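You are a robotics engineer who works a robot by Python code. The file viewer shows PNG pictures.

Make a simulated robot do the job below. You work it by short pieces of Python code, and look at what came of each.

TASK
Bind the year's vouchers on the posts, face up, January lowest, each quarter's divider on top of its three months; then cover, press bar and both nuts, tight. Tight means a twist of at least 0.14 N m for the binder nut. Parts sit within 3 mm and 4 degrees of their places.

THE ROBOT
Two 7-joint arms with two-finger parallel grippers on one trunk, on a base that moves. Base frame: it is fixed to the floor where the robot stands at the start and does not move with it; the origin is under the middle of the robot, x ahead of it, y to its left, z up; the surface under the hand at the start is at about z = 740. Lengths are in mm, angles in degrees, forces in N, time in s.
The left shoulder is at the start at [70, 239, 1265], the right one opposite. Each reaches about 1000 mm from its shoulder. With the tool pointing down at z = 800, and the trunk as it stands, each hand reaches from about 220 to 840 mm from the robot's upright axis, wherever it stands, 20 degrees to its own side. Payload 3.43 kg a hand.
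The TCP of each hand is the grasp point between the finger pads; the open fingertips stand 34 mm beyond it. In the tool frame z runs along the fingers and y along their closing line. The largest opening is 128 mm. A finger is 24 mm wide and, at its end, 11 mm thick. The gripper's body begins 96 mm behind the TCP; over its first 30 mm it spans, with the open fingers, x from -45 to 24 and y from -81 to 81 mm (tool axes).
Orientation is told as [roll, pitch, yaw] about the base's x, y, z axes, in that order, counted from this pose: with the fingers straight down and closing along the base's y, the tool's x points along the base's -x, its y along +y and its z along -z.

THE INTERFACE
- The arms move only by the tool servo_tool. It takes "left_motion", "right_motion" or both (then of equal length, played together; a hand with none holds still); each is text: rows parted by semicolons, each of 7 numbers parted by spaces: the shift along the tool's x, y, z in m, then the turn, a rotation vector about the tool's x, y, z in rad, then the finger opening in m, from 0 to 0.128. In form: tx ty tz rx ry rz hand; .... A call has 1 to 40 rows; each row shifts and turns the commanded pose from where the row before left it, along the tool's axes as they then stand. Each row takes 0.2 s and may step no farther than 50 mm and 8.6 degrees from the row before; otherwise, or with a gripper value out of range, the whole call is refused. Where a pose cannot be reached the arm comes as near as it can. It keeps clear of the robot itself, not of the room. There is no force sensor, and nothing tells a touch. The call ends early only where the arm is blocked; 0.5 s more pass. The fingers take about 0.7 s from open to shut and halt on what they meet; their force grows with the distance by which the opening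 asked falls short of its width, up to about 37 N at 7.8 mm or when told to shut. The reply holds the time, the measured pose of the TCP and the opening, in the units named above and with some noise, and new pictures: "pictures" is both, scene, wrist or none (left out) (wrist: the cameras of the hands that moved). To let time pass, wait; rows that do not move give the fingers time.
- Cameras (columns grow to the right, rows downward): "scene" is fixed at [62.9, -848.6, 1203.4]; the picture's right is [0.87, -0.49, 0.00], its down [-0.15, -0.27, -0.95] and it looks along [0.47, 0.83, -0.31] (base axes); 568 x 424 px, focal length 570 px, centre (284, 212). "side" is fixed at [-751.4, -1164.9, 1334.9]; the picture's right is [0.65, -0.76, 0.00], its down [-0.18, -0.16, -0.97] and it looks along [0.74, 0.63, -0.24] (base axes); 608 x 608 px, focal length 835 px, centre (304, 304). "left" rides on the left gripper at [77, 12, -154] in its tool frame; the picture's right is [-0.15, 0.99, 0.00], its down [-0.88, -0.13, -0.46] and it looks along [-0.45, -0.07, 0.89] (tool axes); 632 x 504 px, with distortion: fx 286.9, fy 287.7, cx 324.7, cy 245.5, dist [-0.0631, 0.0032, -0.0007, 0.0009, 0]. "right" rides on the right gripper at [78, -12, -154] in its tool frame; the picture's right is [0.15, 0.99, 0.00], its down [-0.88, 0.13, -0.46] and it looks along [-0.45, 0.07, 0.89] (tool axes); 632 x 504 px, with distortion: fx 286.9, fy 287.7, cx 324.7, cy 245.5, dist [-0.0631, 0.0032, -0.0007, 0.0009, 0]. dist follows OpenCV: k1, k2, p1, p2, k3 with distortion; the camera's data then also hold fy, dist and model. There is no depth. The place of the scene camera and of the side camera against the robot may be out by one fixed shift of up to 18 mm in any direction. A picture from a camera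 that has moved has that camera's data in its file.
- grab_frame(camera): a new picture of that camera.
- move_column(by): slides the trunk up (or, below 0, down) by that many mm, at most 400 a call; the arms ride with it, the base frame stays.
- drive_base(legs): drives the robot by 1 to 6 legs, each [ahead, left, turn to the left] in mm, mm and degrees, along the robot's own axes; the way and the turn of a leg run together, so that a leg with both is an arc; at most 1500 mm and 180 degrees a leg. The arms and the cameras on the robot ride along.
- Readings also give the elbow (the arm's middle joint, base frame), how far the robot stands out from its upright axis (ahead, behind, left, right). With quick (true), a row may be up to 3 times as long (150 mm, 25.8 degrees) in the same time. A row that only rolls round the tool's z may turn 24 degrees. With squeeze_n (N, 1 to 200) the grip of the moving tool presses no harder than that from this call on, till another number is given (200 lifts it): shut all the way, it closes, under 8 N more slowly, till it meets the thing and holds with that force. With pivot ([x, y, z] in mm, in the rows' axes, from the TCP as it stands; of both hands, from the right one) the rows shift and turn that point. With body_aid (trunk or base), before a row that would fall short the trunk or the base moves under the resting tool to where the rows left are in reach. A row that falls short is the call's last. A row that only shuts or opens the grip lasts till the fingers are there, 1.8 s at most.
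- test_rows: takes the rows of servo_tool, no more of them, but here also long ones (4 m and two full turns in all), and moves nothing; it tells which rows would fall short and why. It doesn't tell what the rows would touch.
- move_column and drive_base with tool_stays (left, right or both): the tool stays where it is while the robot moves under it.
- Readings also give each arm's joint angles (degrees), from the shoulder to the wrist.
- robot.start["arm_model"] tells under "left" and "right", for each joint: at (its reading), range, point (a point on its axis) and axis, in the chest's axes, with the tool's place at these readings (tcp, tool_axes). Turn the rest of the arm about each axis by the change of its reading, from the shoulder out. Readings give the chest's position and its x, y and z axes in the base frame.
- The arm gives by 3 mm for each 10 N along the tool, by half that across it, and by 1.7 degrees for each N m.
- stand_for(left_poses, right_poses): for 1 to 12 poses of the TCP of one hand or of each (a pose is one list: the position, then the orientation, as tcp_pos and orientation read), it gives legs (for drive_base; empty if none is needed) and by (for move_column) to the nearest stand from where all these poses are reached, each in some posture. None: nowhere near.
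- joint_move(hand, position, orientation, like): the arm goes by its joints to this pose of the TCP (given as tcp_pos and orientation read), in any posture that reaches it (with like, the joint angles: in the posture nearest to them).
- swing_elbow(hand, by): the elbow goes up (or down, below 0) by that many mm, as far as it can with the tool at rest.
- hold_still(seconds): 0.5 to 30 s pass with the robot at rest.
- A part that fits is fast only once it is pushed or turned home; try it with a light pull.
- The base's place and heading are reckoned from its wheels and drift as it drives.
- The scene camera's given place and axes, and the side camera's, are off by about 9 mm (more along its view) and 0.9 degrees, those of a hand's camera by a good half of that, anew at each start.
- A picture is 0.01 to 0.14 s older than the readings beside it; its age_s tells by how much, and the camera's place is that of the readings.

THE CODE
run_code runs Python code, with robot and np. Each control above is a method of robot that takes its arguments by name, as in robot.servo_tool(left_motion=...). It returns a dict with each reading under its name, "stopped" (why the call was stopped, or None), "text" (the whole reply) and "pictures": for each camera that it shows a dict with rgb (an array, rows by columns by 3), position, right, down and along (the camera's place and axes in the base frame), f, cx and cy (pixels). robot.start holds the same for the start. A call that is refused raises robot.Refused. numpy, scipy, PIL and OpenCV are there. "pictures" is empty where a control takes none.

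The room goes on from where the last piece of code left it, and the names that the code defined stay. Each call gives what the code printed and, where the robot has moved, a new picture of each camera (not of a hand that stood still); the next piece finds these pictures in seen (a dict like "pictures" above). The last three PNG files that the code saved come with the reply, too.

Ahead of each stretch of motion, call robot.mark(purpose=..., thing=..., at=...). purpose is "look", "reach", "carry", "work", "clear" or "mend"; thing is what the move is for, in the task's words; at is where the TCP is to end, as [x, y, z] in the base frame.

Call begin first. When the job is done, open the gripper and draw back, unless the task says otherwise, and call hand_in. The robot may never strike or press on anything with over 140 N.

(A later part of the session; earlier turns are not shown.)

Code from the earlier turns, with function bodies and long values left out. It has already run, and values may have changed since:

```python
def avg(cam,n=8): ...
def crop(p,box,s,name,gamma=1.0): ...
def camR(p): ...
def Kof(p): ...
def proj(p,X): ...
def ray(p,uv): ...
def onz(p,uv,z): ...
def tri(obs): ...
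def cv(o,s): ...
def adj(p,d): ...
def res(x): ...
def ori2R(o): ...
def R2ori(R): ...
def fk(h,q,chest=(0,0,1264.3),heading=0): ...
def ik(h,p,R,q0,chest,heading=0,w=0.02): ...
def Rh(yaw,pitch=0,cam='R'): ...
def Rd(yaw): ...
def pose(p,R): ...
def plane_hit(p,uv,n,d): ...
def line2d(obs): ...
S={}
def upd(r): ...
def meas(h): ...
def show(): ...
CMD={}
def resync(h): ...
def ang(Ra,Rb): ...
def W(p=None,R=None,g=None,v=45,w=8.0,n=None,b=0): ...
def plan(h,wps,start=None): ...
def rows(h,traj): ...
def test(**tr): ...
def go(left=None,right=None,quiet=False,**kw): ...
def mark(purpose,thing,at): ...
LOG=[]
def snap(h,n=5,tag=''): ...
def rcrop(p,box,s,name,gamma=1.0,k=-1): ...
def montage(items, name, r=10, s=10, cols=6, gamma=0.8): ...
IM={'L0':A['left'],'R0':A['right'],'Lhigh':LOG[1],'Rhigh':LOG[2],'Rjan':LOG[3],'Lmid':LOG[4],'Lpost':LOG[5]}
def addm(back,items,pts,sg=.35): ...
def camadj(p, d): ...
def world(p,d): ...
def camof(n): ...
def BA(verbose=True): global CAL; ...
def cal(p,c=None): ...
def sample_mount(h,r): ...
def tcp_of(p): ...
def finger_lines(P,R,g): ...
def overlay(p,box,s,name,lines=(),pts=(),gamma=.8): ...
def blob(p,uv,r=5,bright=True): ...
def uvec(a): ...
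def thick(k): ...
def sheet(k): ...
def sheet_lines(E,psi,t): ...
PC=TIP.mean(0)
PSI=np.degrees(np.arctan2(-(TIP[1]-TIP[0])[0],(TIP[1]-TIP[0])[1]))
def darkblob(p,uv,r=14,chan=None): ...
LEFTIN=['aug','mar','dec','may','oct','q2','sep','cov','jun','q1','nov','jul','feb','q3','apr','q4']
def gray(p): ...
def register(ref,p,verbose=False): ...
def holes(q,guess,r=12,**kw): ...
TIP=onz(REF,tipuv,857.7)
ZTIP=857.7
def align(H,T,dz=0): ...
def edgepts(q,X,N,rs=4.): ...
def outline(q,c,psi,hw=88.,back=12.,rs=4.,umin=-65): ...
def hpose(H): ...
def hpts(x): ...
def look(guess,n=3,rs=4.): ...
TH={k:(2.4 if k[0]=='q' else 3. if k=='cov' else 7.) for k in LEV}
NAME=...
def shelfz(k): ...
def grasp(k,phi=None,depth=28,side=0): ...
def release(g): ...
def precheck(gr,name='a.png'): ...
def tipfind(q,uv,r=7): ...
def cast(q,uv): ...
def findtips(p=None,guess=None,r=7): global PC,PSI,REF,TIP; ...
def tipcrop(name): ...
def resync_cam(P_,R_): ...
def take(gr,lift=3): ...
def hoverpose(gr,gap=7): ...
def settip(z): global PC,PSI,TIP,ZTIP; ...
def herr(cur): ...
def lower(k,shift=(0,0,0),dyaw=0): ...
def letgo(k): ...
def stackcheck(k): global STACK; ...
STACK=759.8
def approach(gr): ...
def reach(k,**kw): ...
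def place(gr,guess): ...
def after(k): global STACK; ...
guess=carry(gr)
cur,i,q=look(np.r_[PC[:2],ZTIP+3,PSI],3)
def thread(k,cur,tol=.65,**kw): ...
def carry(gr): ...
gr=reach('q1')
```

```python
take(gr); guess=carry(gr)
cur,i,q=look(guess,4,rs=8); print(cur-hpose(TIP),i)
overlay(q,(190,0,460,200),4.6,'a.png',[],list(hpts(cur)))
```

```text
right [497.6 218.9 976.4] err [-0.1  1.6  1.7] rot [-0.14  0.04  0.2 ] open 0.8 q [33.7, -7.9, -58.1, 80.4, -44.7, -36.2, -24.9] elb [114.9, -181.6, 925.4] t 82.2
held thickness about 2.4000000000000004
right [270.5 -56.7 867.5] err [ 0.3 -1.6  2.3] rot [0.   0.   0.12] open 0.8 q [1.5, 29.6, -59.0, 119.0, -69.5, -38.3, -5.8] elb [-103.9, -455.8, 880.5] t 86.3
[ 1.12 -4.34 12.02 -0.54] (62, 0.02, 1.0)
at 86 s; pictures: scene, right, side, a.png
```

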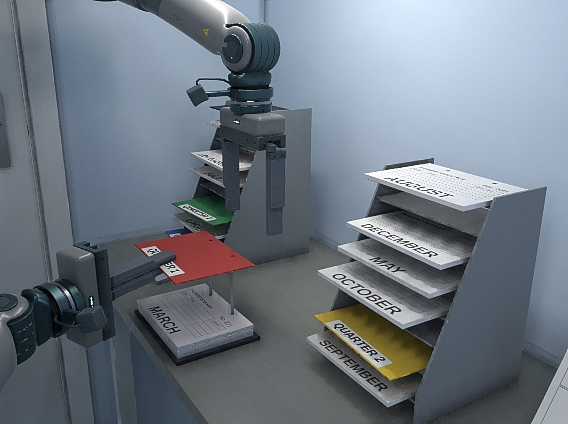

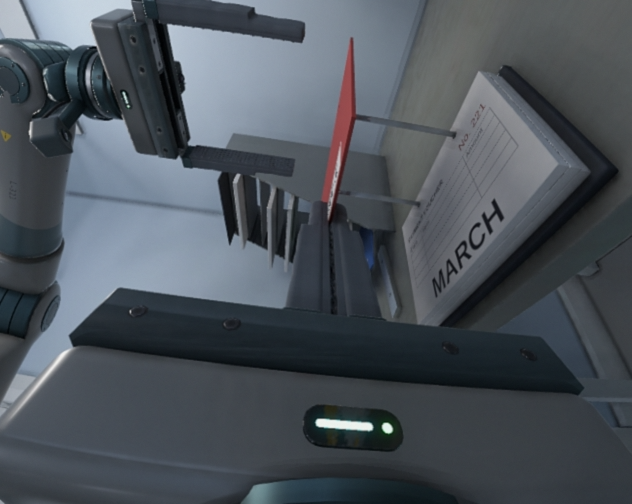

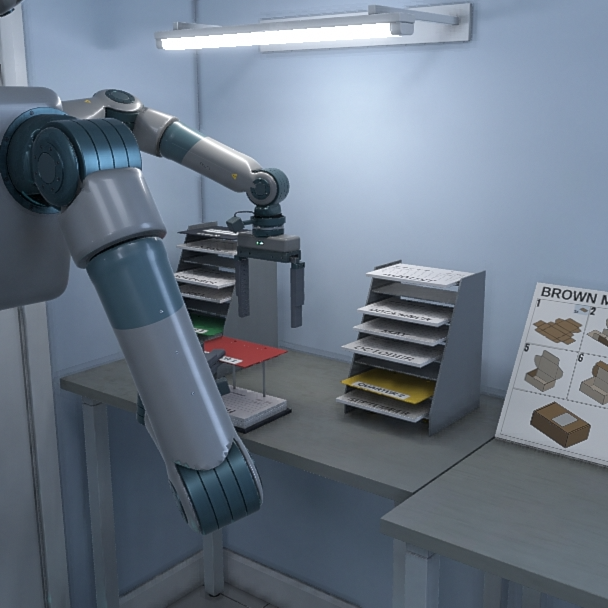

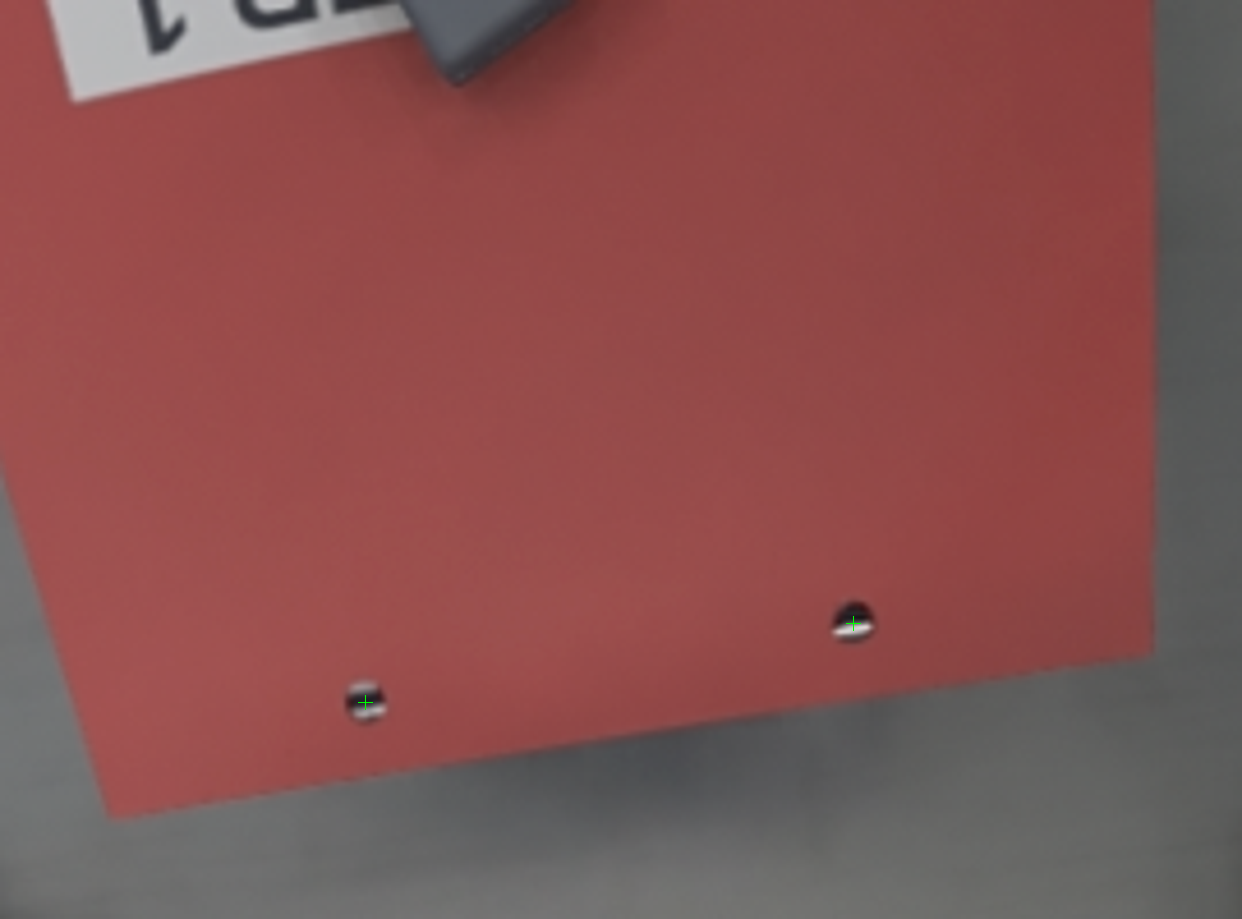

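```python
s_=cal(avg('scene',4),'scene'); P_,R_=tcp_of(snap('right',4,'r'))
def box(P,R,x,y,z):
    c=lambda i,j,k:P+R@np.array([x[i],y[j],z[k]])
    return [[c(0,0,k),c(1,0,k),c(1,1,k),c(0,1,k),c(0,0,k)] for k in(0,1)]+[[c(i,j,0),c(i,j,1)] for i in(0,1) for j in(0,1)]
overlay(s_,(20,225,190,365),7,'a.png',box(P_,R_,(-24,24),(-62,62),(-110,-96))+finger_lines(P_,R_,1))
cur,q=thread('q1',cur); lower('q1'); letgo('q1'); after('q1')
```

```text
align [-0.27  0.84  3.91 -0.04] (62, 0.03, 1.0) 0.9
 align [-0.26  0.51  3.84 -0.04] (62, 0.03, 1.0) 0.59
 in [ 0.47 -0.19 -3.17 -0.05] (62, 0.02, 1.0) sank 7.0 of 7.9
right [270.8 -52.  785. ] err [1.2 1.2 1.1] rot [0.05 0.13 0.24] open 0.8 q [-0.2, 26.8, -59.1, 104.5, -89.5, -35.2, 15.5] elb [-116.6, -434.5, 868.1] t 90.0
right [215.5 -56.2 789.1] err [ 0.8 -0.1  2.2] rot [0.09 0.27 0.14] open 9.4 q [-4.8, 28.9, -61.5, 108.7, -92.6, -38.9, 14.9] elb [-148.9, -450.4, 871.6] t 91.6
reg 129 [-0.32  0.3   0.63] [0.02 0.02 0.01] med 0.02062143827900798
tips moved [-0.1  -0.12 -0.02 -0.03] spacing 80.11 resp [139, 146]
posts [384.77 -36.29 856.     3.02]
top of stack [  2.77  -0.39 768.29   0.  ] (62, 0.04, 0.98) expected 769.1
at 92 s; pictures: scene, right, side, a.png, b.png, c.png
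```

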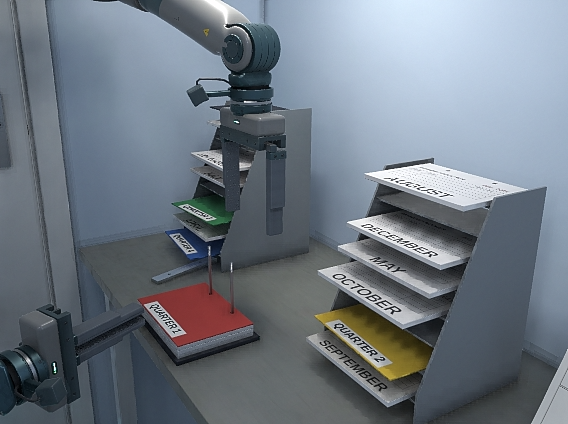

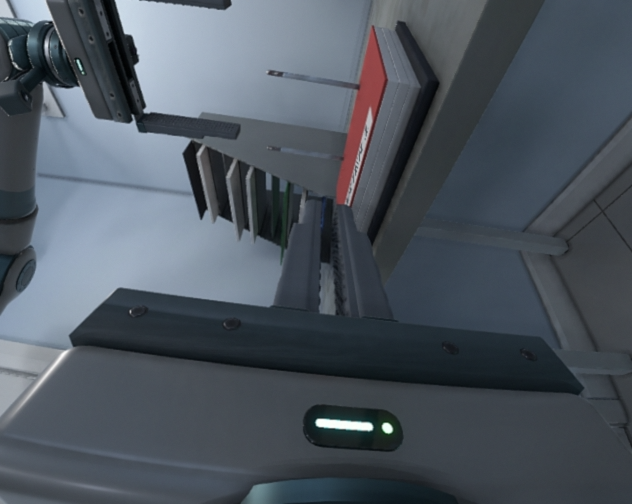

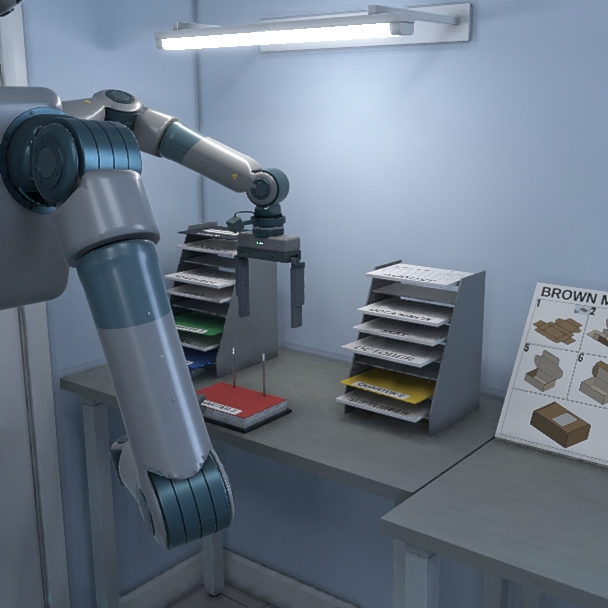

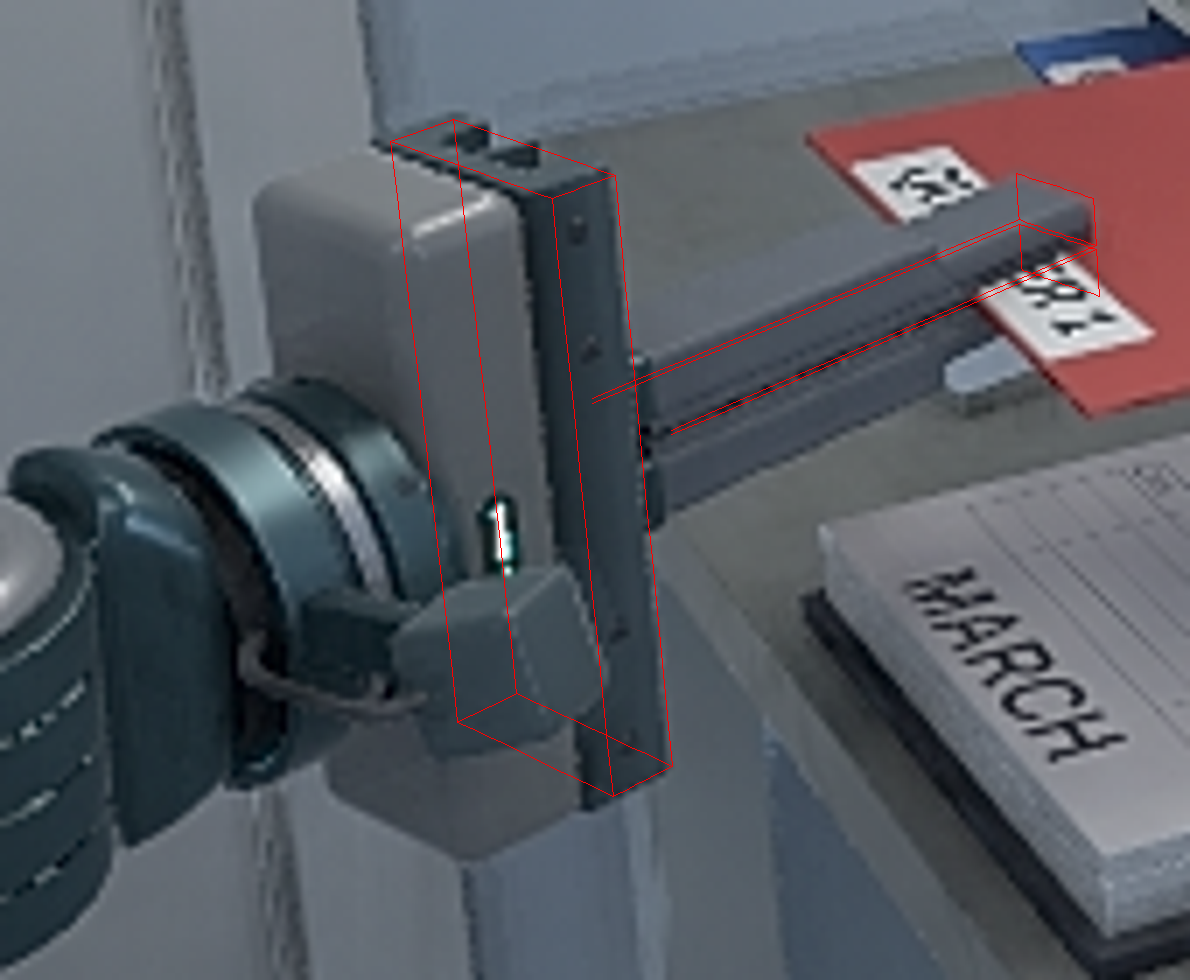

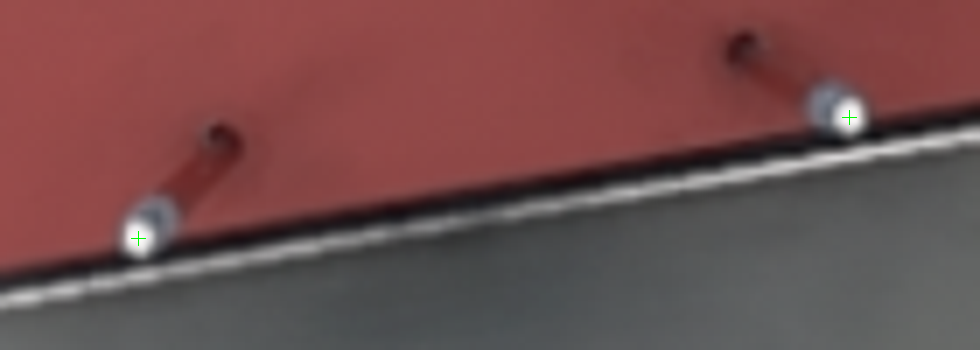

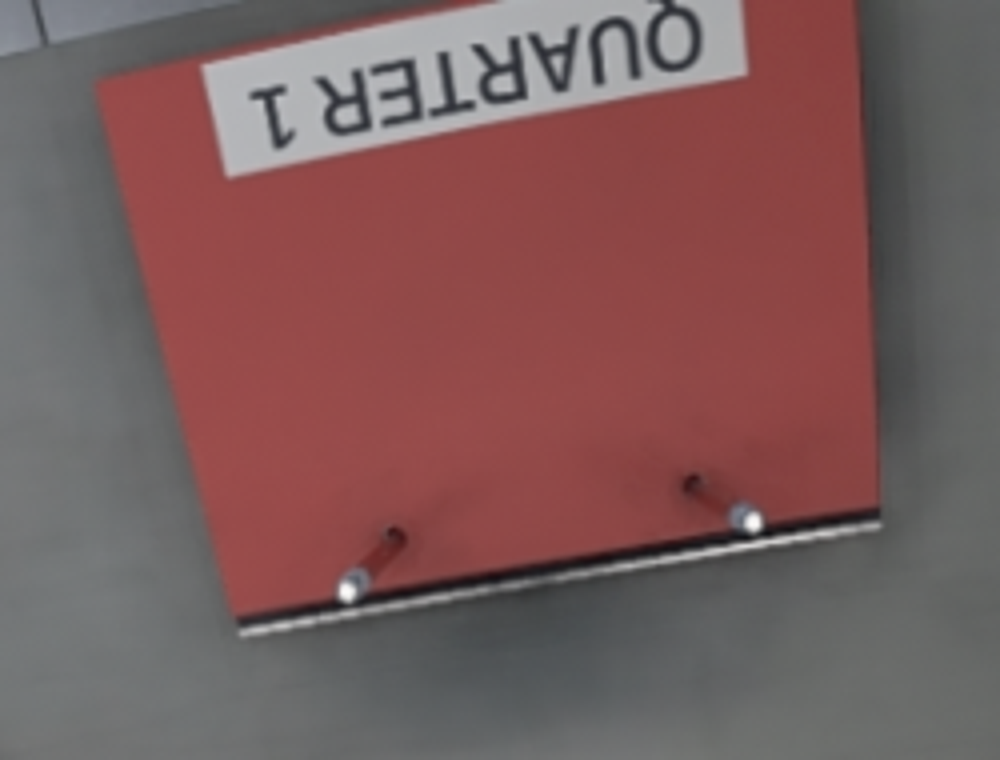

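```python
def carry(gr):
    G=gr['G']; u=uvec(gr['psi']); hov,Rv=hoverpose(gr); s=np.sign(G[1]-hov[1]); mark('carry',NAME[gr['k']],hov)
    out=G+[0,0,3]-u*(152 if G[2]<860 else 140)
    wps=[W(G+[0,0,3]-u*8,n=1),W(out,v=40,b=1)]
    wps+=[W((min(out[0],hov[0]+22),hov[1]+s*(175 if G[2]<950 else 190),hov[2]+2),v=46,b=1),W(hov+[0,s*22,0],Rv,v=46),W(hov,n=1),W(n=1)]
    go(right=plan('right',wps))
    return np.r_[PC[:2],hov[2]+TH[gr['k']]/2-1,PSI]
gr=reach('apr',phi=13,side=15)
```

```text
right [347.7 234.  814.8] err [-0.7  0.3  3. ] rot [-0.41 -0.01  0.07] open 18.5 q [31.4, -10.8, -93.2, 67.8, -61.5, -71.4, 11.7] elb [81.5, -154.9, 908.5] t 96.1
hand off by [-1.14  0.51  1.85]
at 96 s; pictures: scene, right, side, a.png
```

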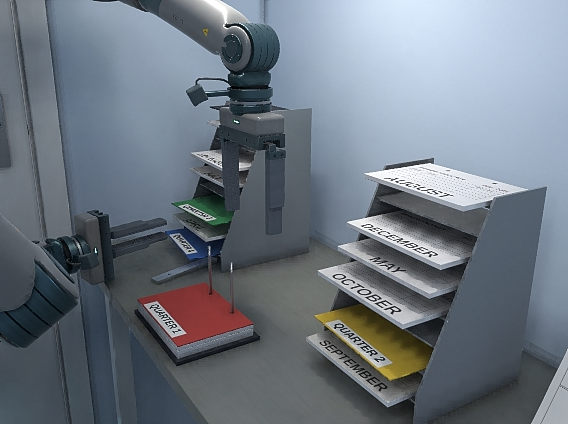

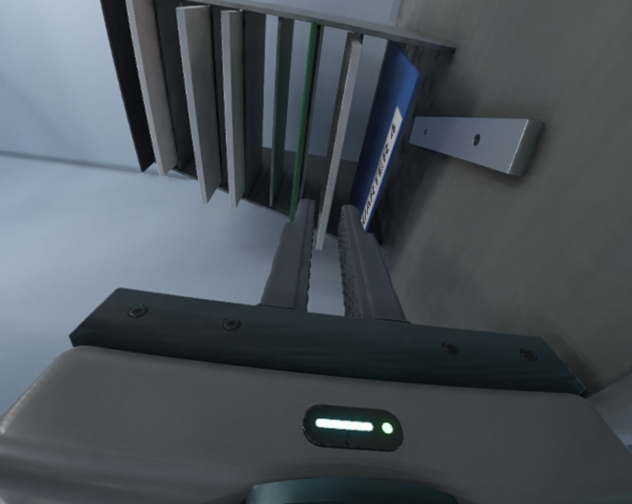

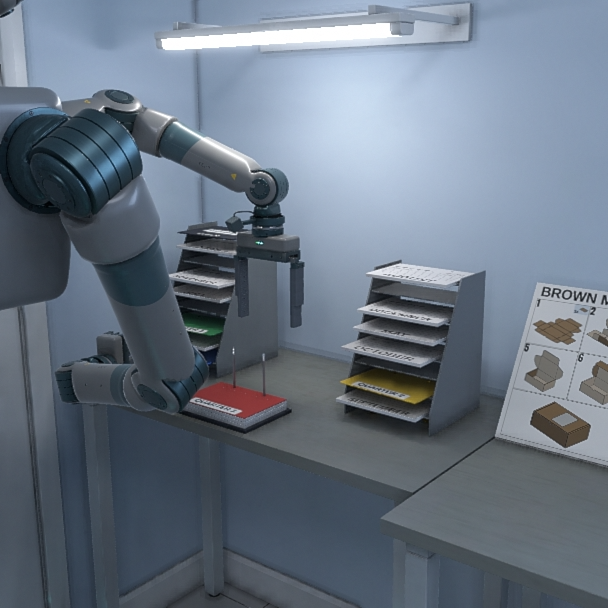

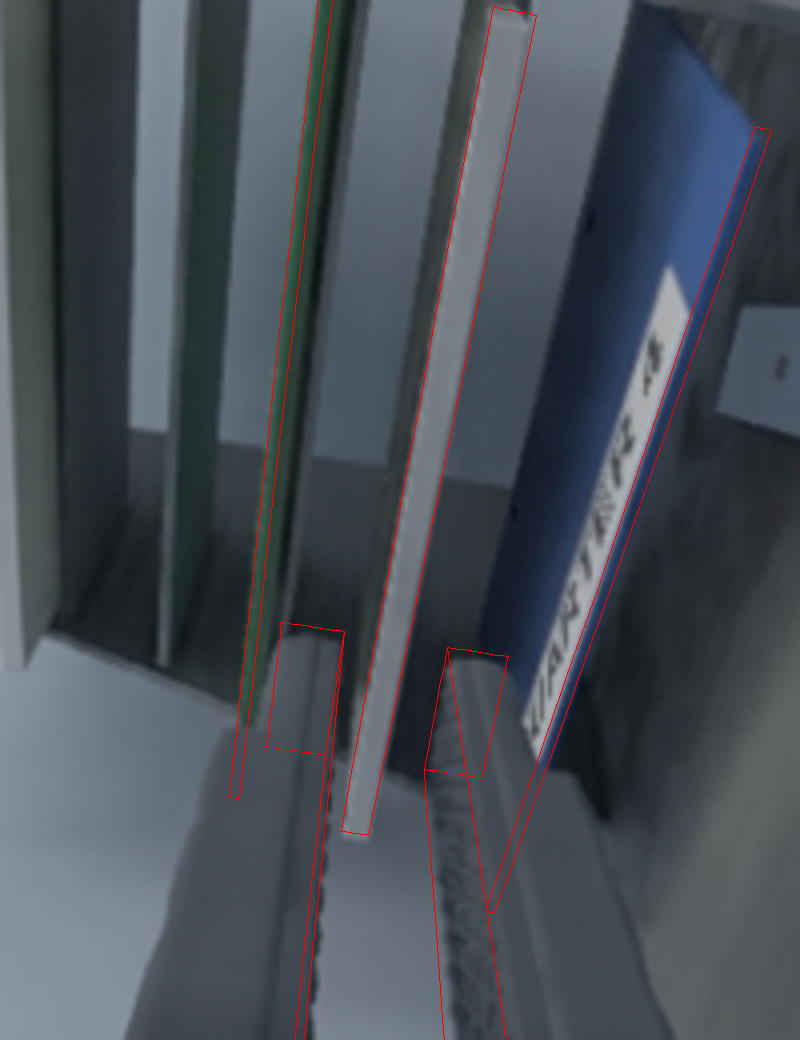

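```python
LOG[-1]['tag']='preapr'; IM['Rapr']=LOG[-1]
take(gr); guess=carry(gr); place(gr,guess)
gr=reach('may')
```

```text
right [421.1 236.7 812.3] err [-0.3 -0.5  0.5] rot [0.26 0.18 0.07] open 5.8 q [38.1, -13.9, -94.3, 56.1, -57.2, -65.9, 20.0] elb [117.7, -132.3, 942.1] t 98.0
held thickness about 7.4
right [268.7 -35.  865.5] err [ 1.3  0.1 -2. ] rot [ 0.48  0.14 -0.02] open 5.8 q [32.7, 26.7, -101.8, 116.5, -63.8, -83.3, 5.9] elb [78.3, -431.9, 923.8] t 101.8
 hover [ 2.94 -1.45 10.84 -0.53] (62, 0.04, 1.0)
 align [-0.1   0.51 10.08 -0.02] (62, 0.03, 1.0) 0.58
 in [-0.63  0.17 -0.11  0.  ] (62, 0.03, 1.0) sank 10.2 of 9.6
right [266.8 -34.8 784.1] err [ 2.3  0.3 -4.1] rot [ 0.22 -0.04 -0.15] open 5.8 q [29.6, 24.4, -104.0, 102.6, -69.0, -80.8, 16.9] elb [60.1, -415.7, 910.6] t 104.8
right [211.9 -36.7 789. ] err [ 2.3  1.3 -2.2] rot [ 0.32 -0.01  0.45] open 13.7 q [25.7, 25.3, -106.2, 106.4, -73.2, -84.2, 14.1] elb [31.4, -420.9, 897.3] t 106.4
reg 103 [-0.02 -0.37 -0.69] [-0.04 -0.    0.01] med 0.019960904234864078
tips moved [-0.14  0.19 -0.15 -0.07] spacing 79.85 resp [140, 140]
posts [384.62 -36.23 856.     3.03]
top of stack [ -0.77   0.67 775.13  -0.21] (62, 0.06, 0.84) expected 775.7
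right [ 407.8 -309.2  907.6] err [ 2.4 -0.6 -3.3] rot [ 0.6   0.12 -0.04] open 17.6 q [43.9, 54.4, -94.8, 116.0, -53.7, -72.5, 24.9] elb [58.2, -595.1, 1066.4] t 109.0
hand off by [ 1.96 -0.86 -5.17]
at 109 s; pictures: scene, right, side, b.png, c.png, a.png
```

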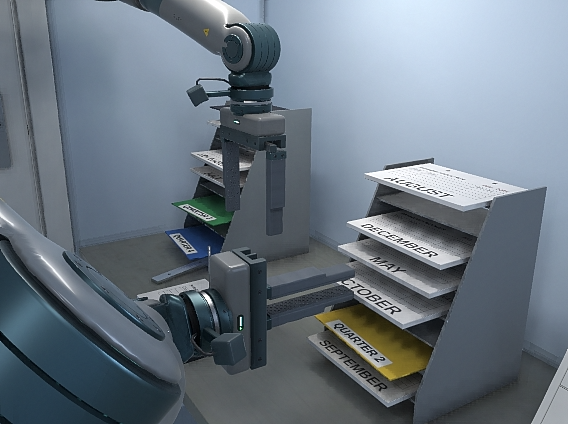

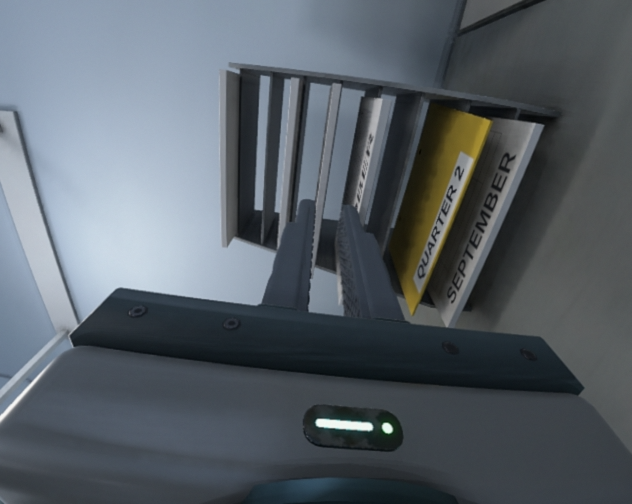

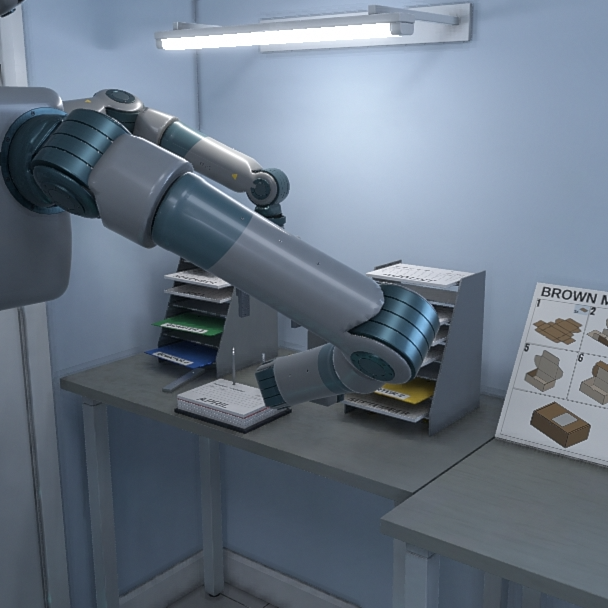

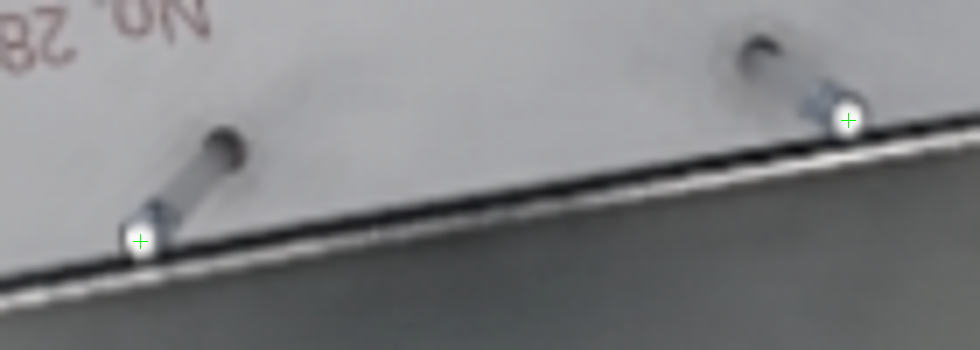

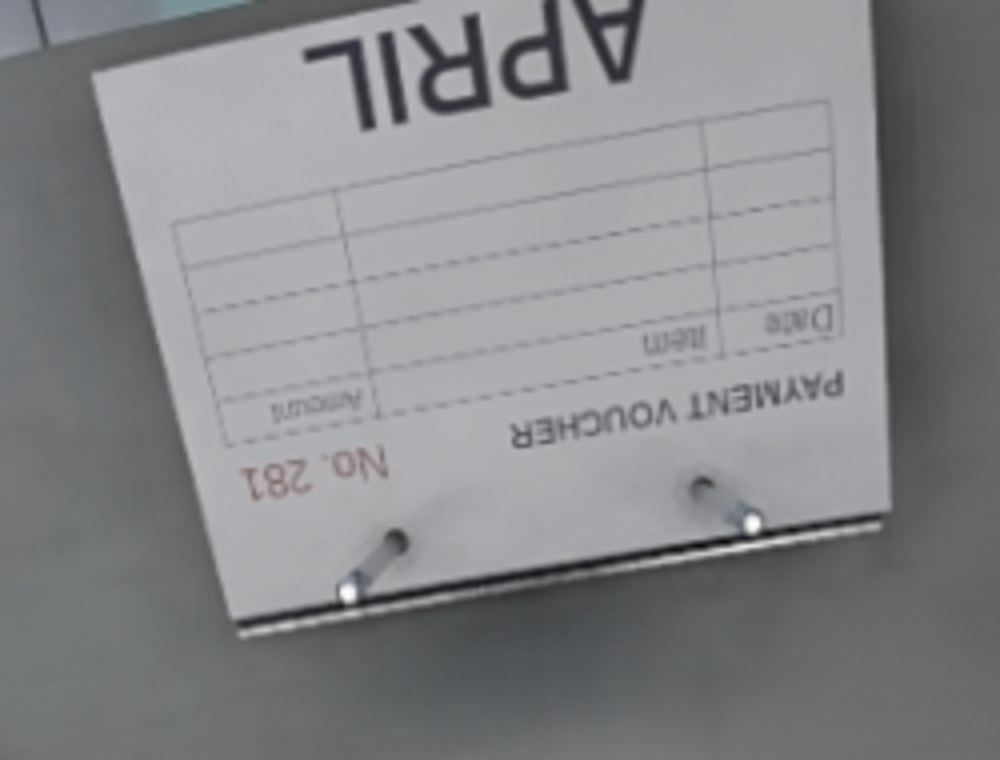

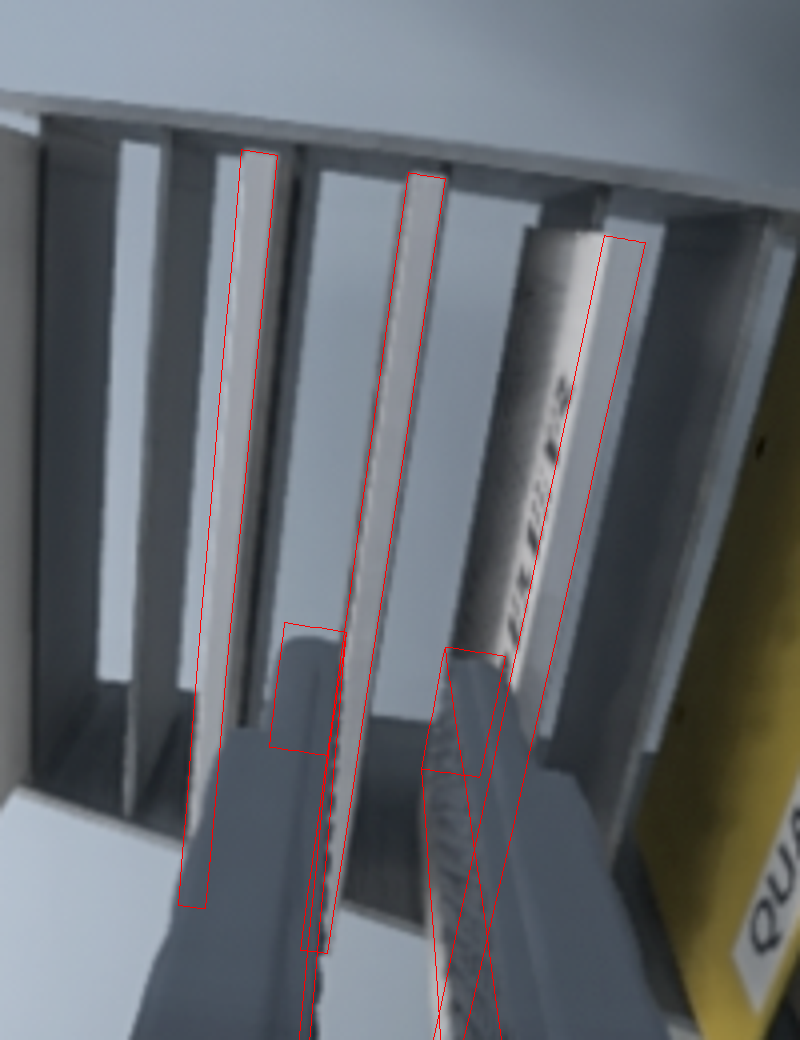

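```python
def take(gr,lift=3):
    k=gr['k']; G=gr['G']; u=uvec(gr['psi'])
    go(right=plan('right',[W(gr['pre']+u*14,gr['R'],n=1),W(G,v=24),W(n=1),W(g=0,n=1)]))
    LEFTIN.remove(k); print('held thickness about',round(S['right_opening']+1.6,1))
def lower(k,shift=(0,0,0)):
    P_,R_=tcp_of(snap('right',4,'r')); p1,R1=CMD['right']; off=P_[2]-p1[2]
    zend=STACK+13+(TH[k]+7)/2-off; e=np.array([p1[0],p1[1],zend]); d=p1[2]-zend
    if d<2: return
    wps=[W(p1-[0,0,min(10,d/3)],n=1),W(e+[0,0,min(7,d/3)],v=24),W(e,n=1),W(n=1)] if d>24 else [W(e,v=9),W(n=1)]
    go(right=plan('right',wps)); print('  finger gap after opening',round(S['right_tcp_pos'][2]-11-(TH[k]+7)/2-STACK,1))
take(gr); guess=carry(gr); place(gr,guess)
gr=reach('jun')
```

```text
right [ 485.4 -305.3  911.1] err [0.8 0.5 0.2] rot [-0.2  -0.11  0.46] open 6.0 q [48.9, 50.2, -92.5, 106.0, -49.6, -64.9, 26.3] elb [91.4, -576.0, 1066.9] t 111.3
held thickness about 7.6
right [265.9 -42.5 867.4] err [-0.9 -0.  -0.1] rot [-0.1  -0.01  0.47] open 5.6 q [29.7, 20.9, -99.4, 114.5, -64.1, -96.1, 0.7] elb [70.0, -390.5, 904.8] t 115.4
 hover [-0.06 -1.41 15.    0.2 ] (62, 0.03, 1.0)
 align [ 0.21 -0.68  9.02  0.21] (62, 0.02, 1.0) 0.82
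 align [ 0.1   0.27  9.15 -0.24] (62, 0.04, 1.0) 0.44
 in [-0.12 -0.49  0.32 -0.29] (62, 0.02, 1.0) sank 8.8 of 8.7
right [267.1 -39.9 794.9] err [ 0.6 -0.2 -1.2] rot [-0.38 -0.32  0.37] open 5.6 q [26.4, 19.0, -100.2, 101.3, -66.7, -93.1, 10.7] elb [47.8, -375.1, 888.3] t 119.2
  finger gap after opening 1.5
right [212.1 -43.6 797.9] err [ 0.5 -0.9 -1.2] rot [ 0.02 -0.4   0.17] open 13.8 q [22.7, 19.4, -103.0, 104.6, -71.4, -97.4, 8.9] elb [22.1, -379.4, 876.6] t 120.8
reg 130 [0.31 0.19 0.51] [ 0.03 -0.02 -0.01] med 0.01741240765623786
tips moved [-0.11 -0.04 -0.2   0.04] spacing 79.94 resp [132, 130]
posts [384.47 -36.23 856.     3.09]
top of stack [  0.91  -0.04 781.58  -0.06] (62, 0.08, 0.77) expected 782.4
right [ 463.6  214.6 1010.5] err [-0.9  1.6  0.4] rot [ 0.17 -0.36  0.17] open 17.6 q [53.9, -1.7, -87.1, 89.3, -35.4, -64.4, -3.0] elb [211.7, -218.0, 1014.9] t 123.7
hand off by [-1.92  2.49 -0.08]
at 124 s; pictures: scene, right, side, b.png, c.png, a.png
```

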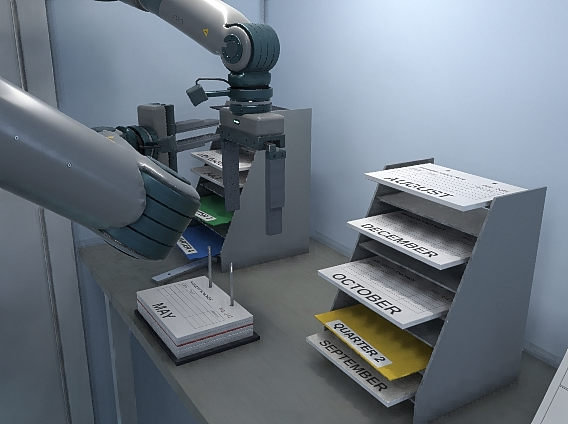

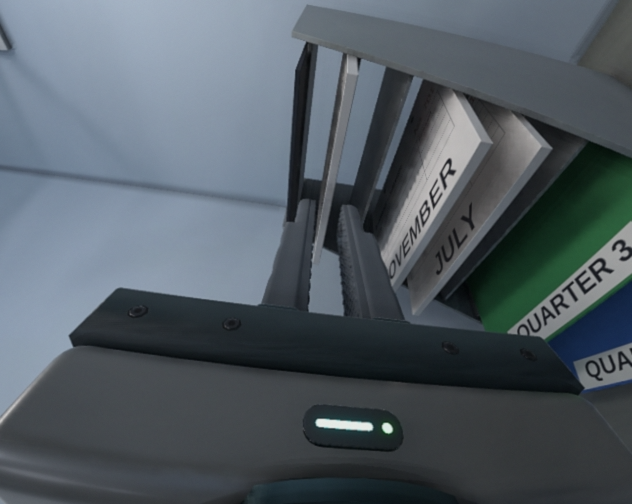

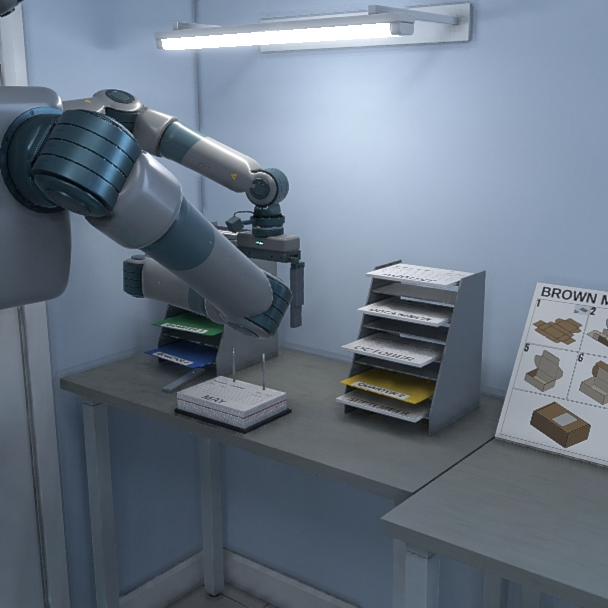

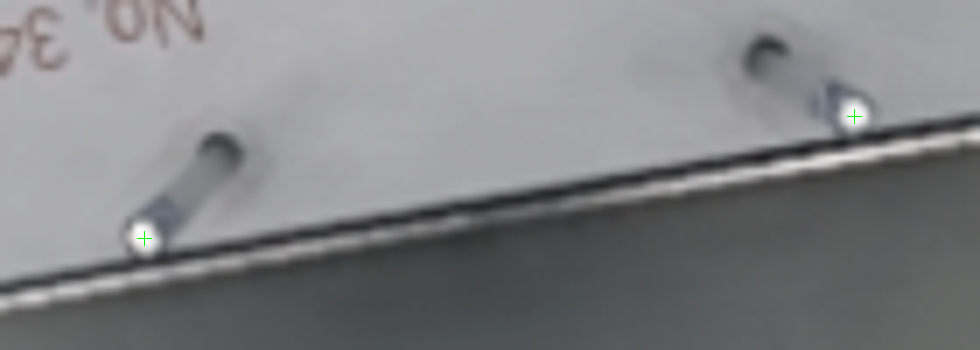

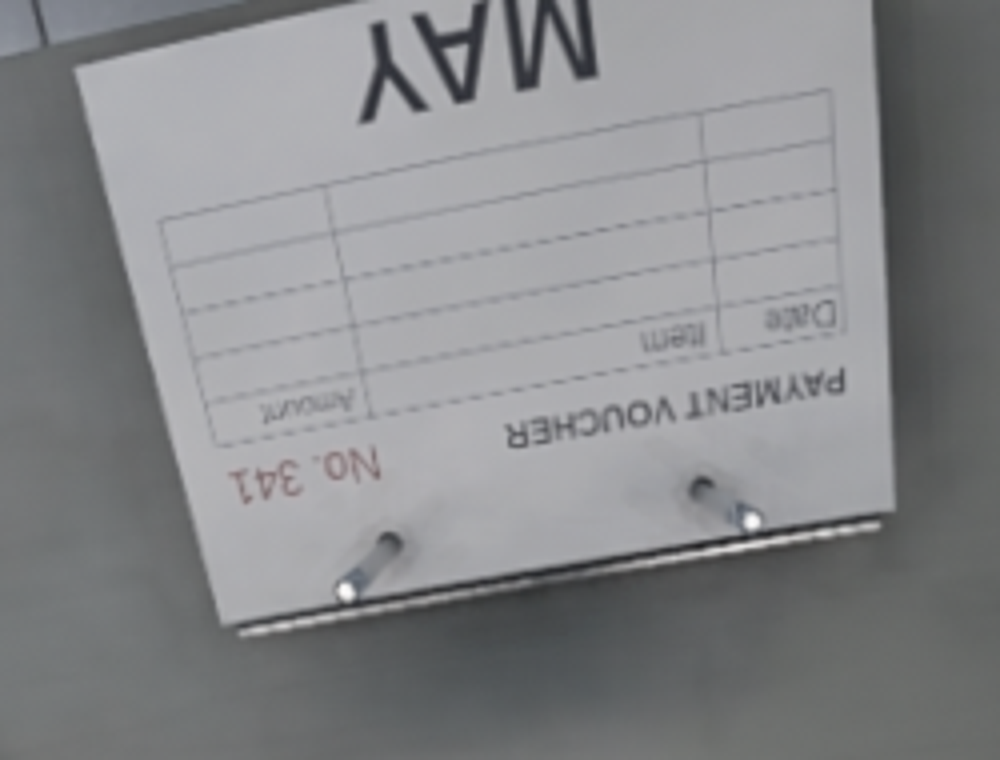

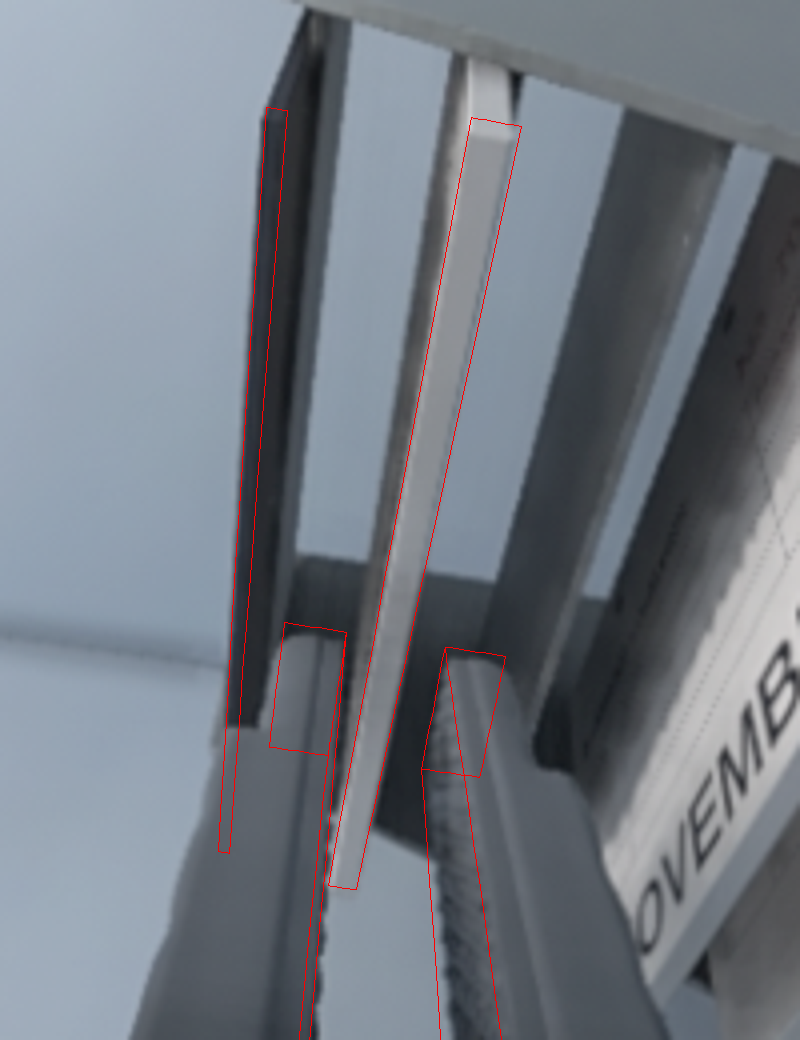

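```python
c=cv((230,40),4); pj=cal(LOG[-1]); X=onz(pj,[c(712,148),c(540,660)],shelfz('q1')); print('shelf 6 front',X)
front7=X[:,0].mean()+12.7+0.04*(X[:,1].mean()-230); print('June overhang',front7-gr['E'][0])
for k in('q2','q3','q4'): TH[k]=2.1
STACK=782.3
assert front7-gr['E'][0]>35
take(gr); guess=carry(gr); place(gr,guess)
gr=reach('q2')
```

```text
shelf 6 front [[545.85 147.49 972.9 ]
 [542.73 259.1  972.9 ]]
June overhang 40.51086930745225
right [ 512.3  214.6 1011.2] err [-0.2 -0.6  1.1] rot [ 0.17 -0.14  0.37] open 5.4 q [56.6, -2.3, -86.0, 81.8, -34.1, -58.3, 0.0] elb [221.3, -217.8, 1030.6] t 125.9
held thickness about 7.0
right [271.1 -56.9 867.5] err [ 1.3 -1.7  0. ] rot [0.05 0.13 0.11] open 5.5 q [37.8, 33.8, -106.0, 119.0, -64.9, -74.2, 11.9] elb [90.3, -475.2, 964.8] t 129.8
 hover [ 3.68  0.99 14.28  0.83] (62, 0.03, 1.0)
 align [-0.59  1.82  8.67  0.36] (62, 0.02, 1.0) 2.02
 align [ 0.24 -0.59  9.53 -0.22] (62, 0.02, 1.0) 0.68
 in [ 0.6  -0.86  0.94 -0.16] (62, 0.03, 1.0) sank 8.6 of 9.0
right [267.9 -56.5 802.4] err [ 1.8 -1.4 -0.1] rot [-0.04  0.09 -0.  ] open 5.5 q [33.6, 30.9, -106.7, 107.8, -70.3, -74.1, 19.4] elb [73.3, -458.1, 941.3] t 133.3
  finger gap after opening 2.1
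right [212.9 -60.7 805.4] err [ 1.7 -2.6 -0.1] rot [-0.01 -0.22  0.1 ] open 13.4 q [29.4, 31.9, -108.8, 111.7, -74.7, -78.0, 16.4] elb [45.2, -468.4, 928.7] t 134.9
reg 124 [-0.46  0.15  0.05] [-0.    0.02  0.01] med 0.013617730615976598
tips moved [-0.04 -0.09 -0.05 -0.22] spacing 79.81 resp [128, 124]
posts [384.42 -36.38 856.     3.1 ]
top of stack [  2.15  -0.61 788.03  -0.01] (62, 0.05, 0.97) expected 789.3
right [ 390.  -300.1  809.6] err [ 2.4 -2.1  0.3] rot [ 0.3  -0.11  0.44] open 13.4 q [37.7, 46.0, -98.5, 102.4, -59.7, -78.9, 32.2] elb [60.5, -550.8, 1008.6] t 137.2
hand off by [ 2.23 -2.86 -0.93]
at 137 s; pictures: scene, right, side, b.png, c.png, a.png
```

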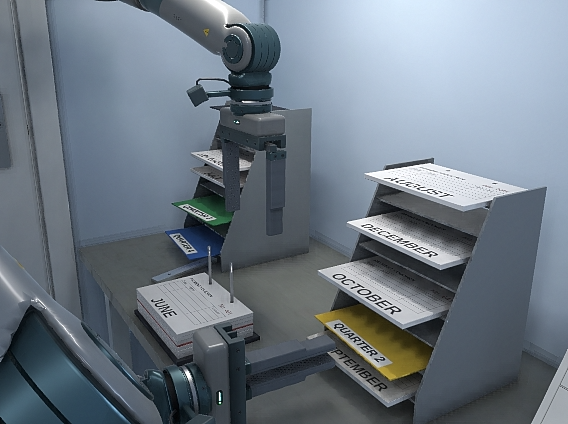

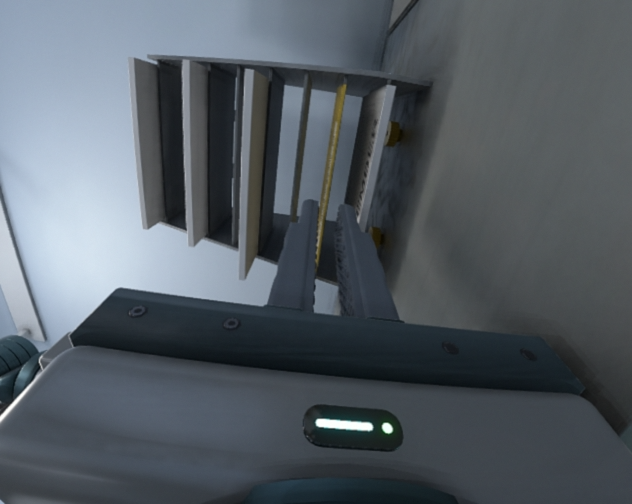

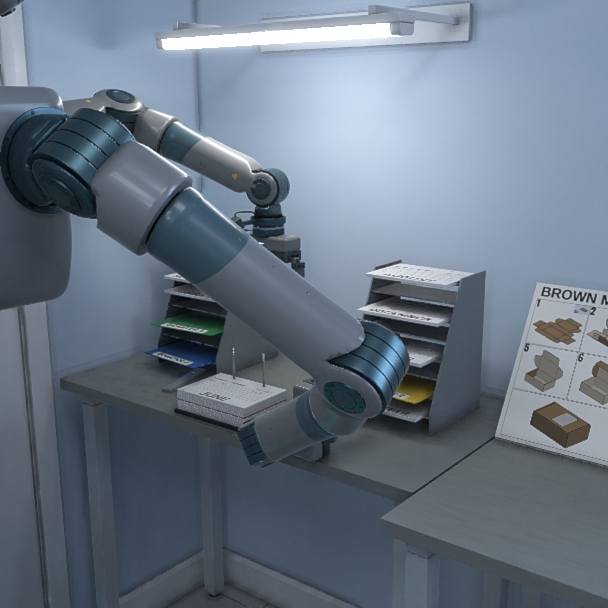

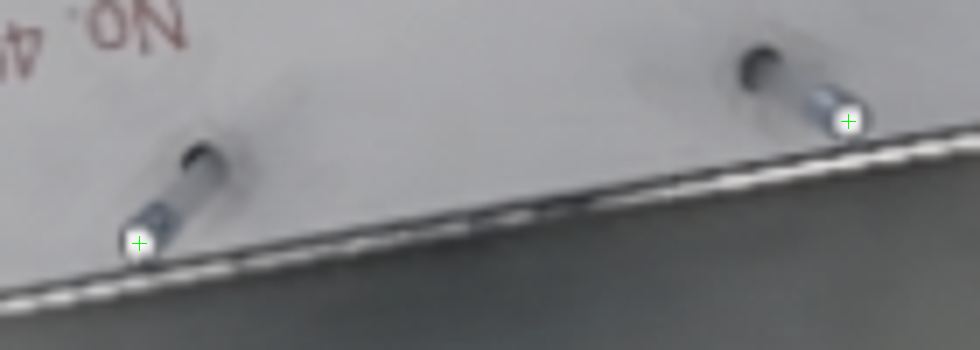

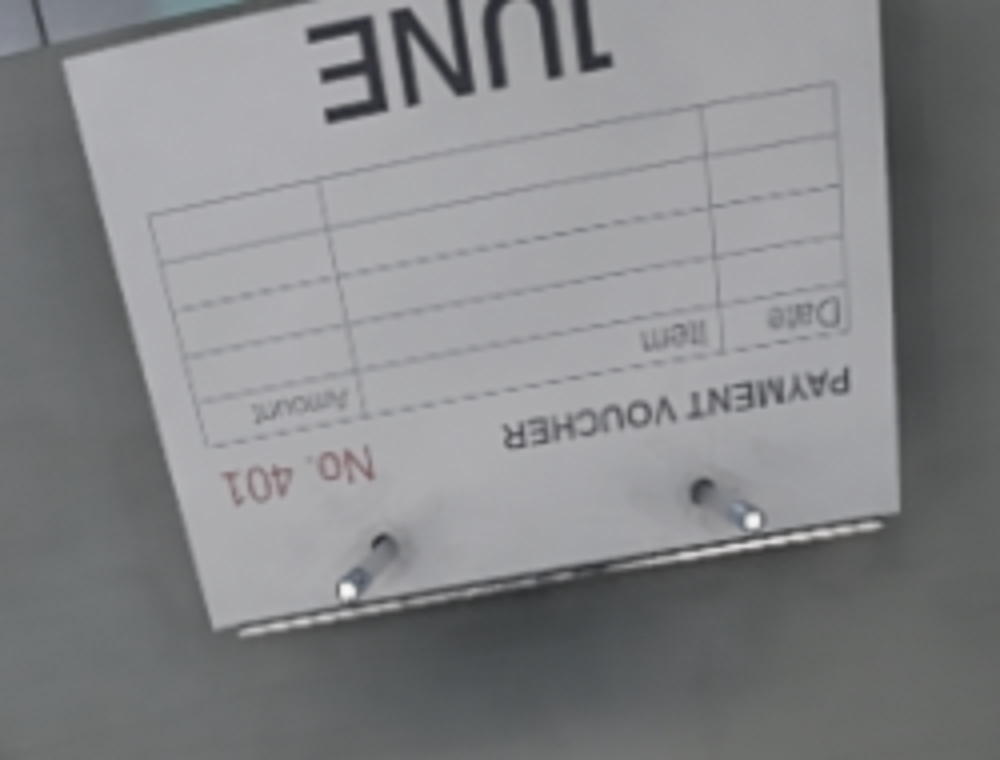

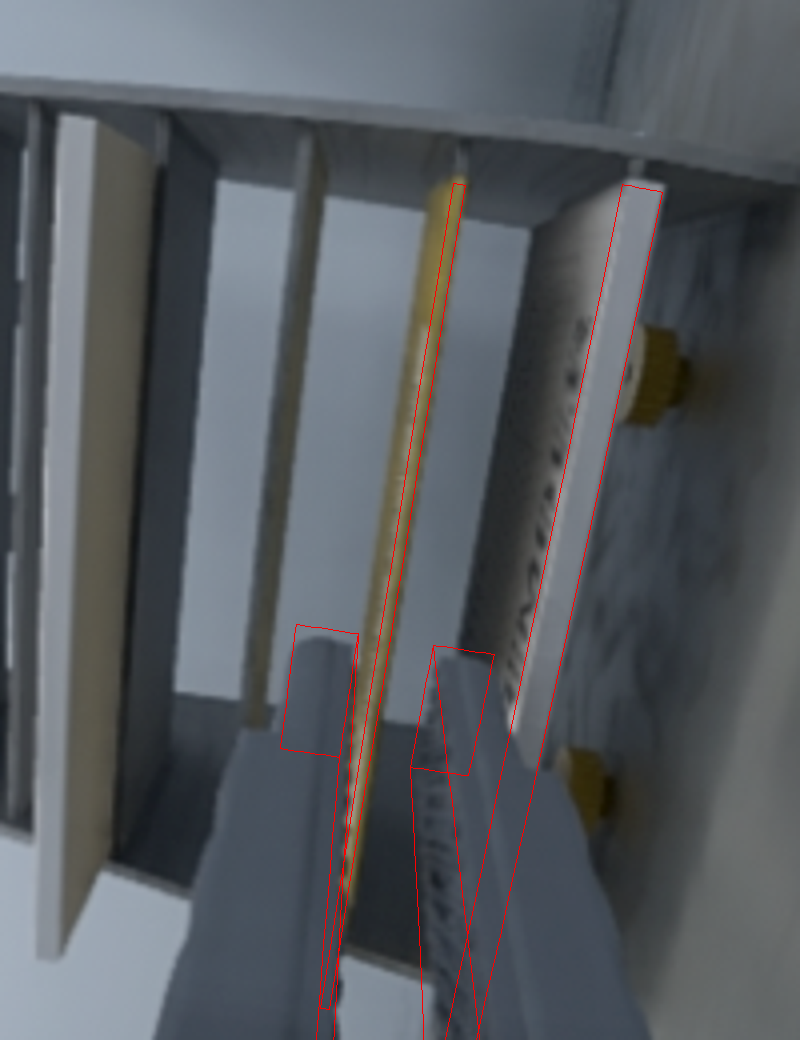

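```python
IM['Rq2']=LOG[-1]; assert IM['Rq2']['hand']=='right'
STACK=789.0
take(gr); guess=carry(gr); place(gr,guess)
gr=reach('jul')
```

```text
right [ 444.4 -299.7  809.3] err [-1.   0.3  0. ] rot [-0.21 -0.19 -0.26] open 0.8 q [41.4, 43.1, -97.2, 95.6, -56.4, -74.3, 33.6] elb [86.5, -535.1, 1010.4] t 138.8
held thickness about 2.4
right [266.9 -41.  864. ] err [ 0.3  1.8 -1. ] rot [-0.18 -0.31 -0.2 ] open 0.8 q [30.3, 20.3, -100.4, 113.2, -64.0, -97.1, 1.8] elb [68.3, -387.8, 901.9] t 142.0
 hover [ 0.98  0.5   8.59 -0.05] (62, 0.03, 1.0)
 align [0.02 0.34 5.05 0.1 ] (62, 0.03, 1.0) 0.43
 in [ 0.36 -0.53 -3.55  0.06] (62, 0.03, 1.0) sank 8.6 of 9.5
right [266.4 -40.8 807.2] err [ 0.8  2.8 -0.2] rot [-0.18 -0.31  0.05] open 0.8 q [28.4, 19.3, -102.0, 103.6, -65.4, -95.0, 10.0] elb [57.9, -377.8, 895.2] t 145.2
  finger gap after opening 2.7
right [211.6 -44.8 809.1] err [ 0.9  1.8 -1.3] rot [-0.19 -0.21  0.05] open 9.6 q [23.9, 19.9, -103.9, 107.3, -70.6, -98.4, 7.0] elb [31.2, -383.7, 884.1] t 146.8
reg 78 [ 0.56 -0.04 -0.05] [ 0.01 -0.03 -0.01] med 0.020658822615274634
tips moved [-0.1  -0.08  0.    0.34] spacing 80.22 resp [129, 126]
posts [384.37 -36.25 856.     3.01]
top of stack [  1.67  -0.75 789.98   0.24] (62, 0.05, 0.85) expected 791.1
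right [424.6 213.9 910.8] err [ 1.   0.6 -0.1] rot [-0.18 -0.53  0.11] open 18.6 q [47.2, -1.8, -94.2, 82.9, -46.5, -63.5, 7.3] elb [176.8, -219.6, 972.9] t 149.7
hand off by [ 1.25 -0.05 -0.17]
at 150 s; pictures: scene, right, side, b.png, c.png, a.png
```

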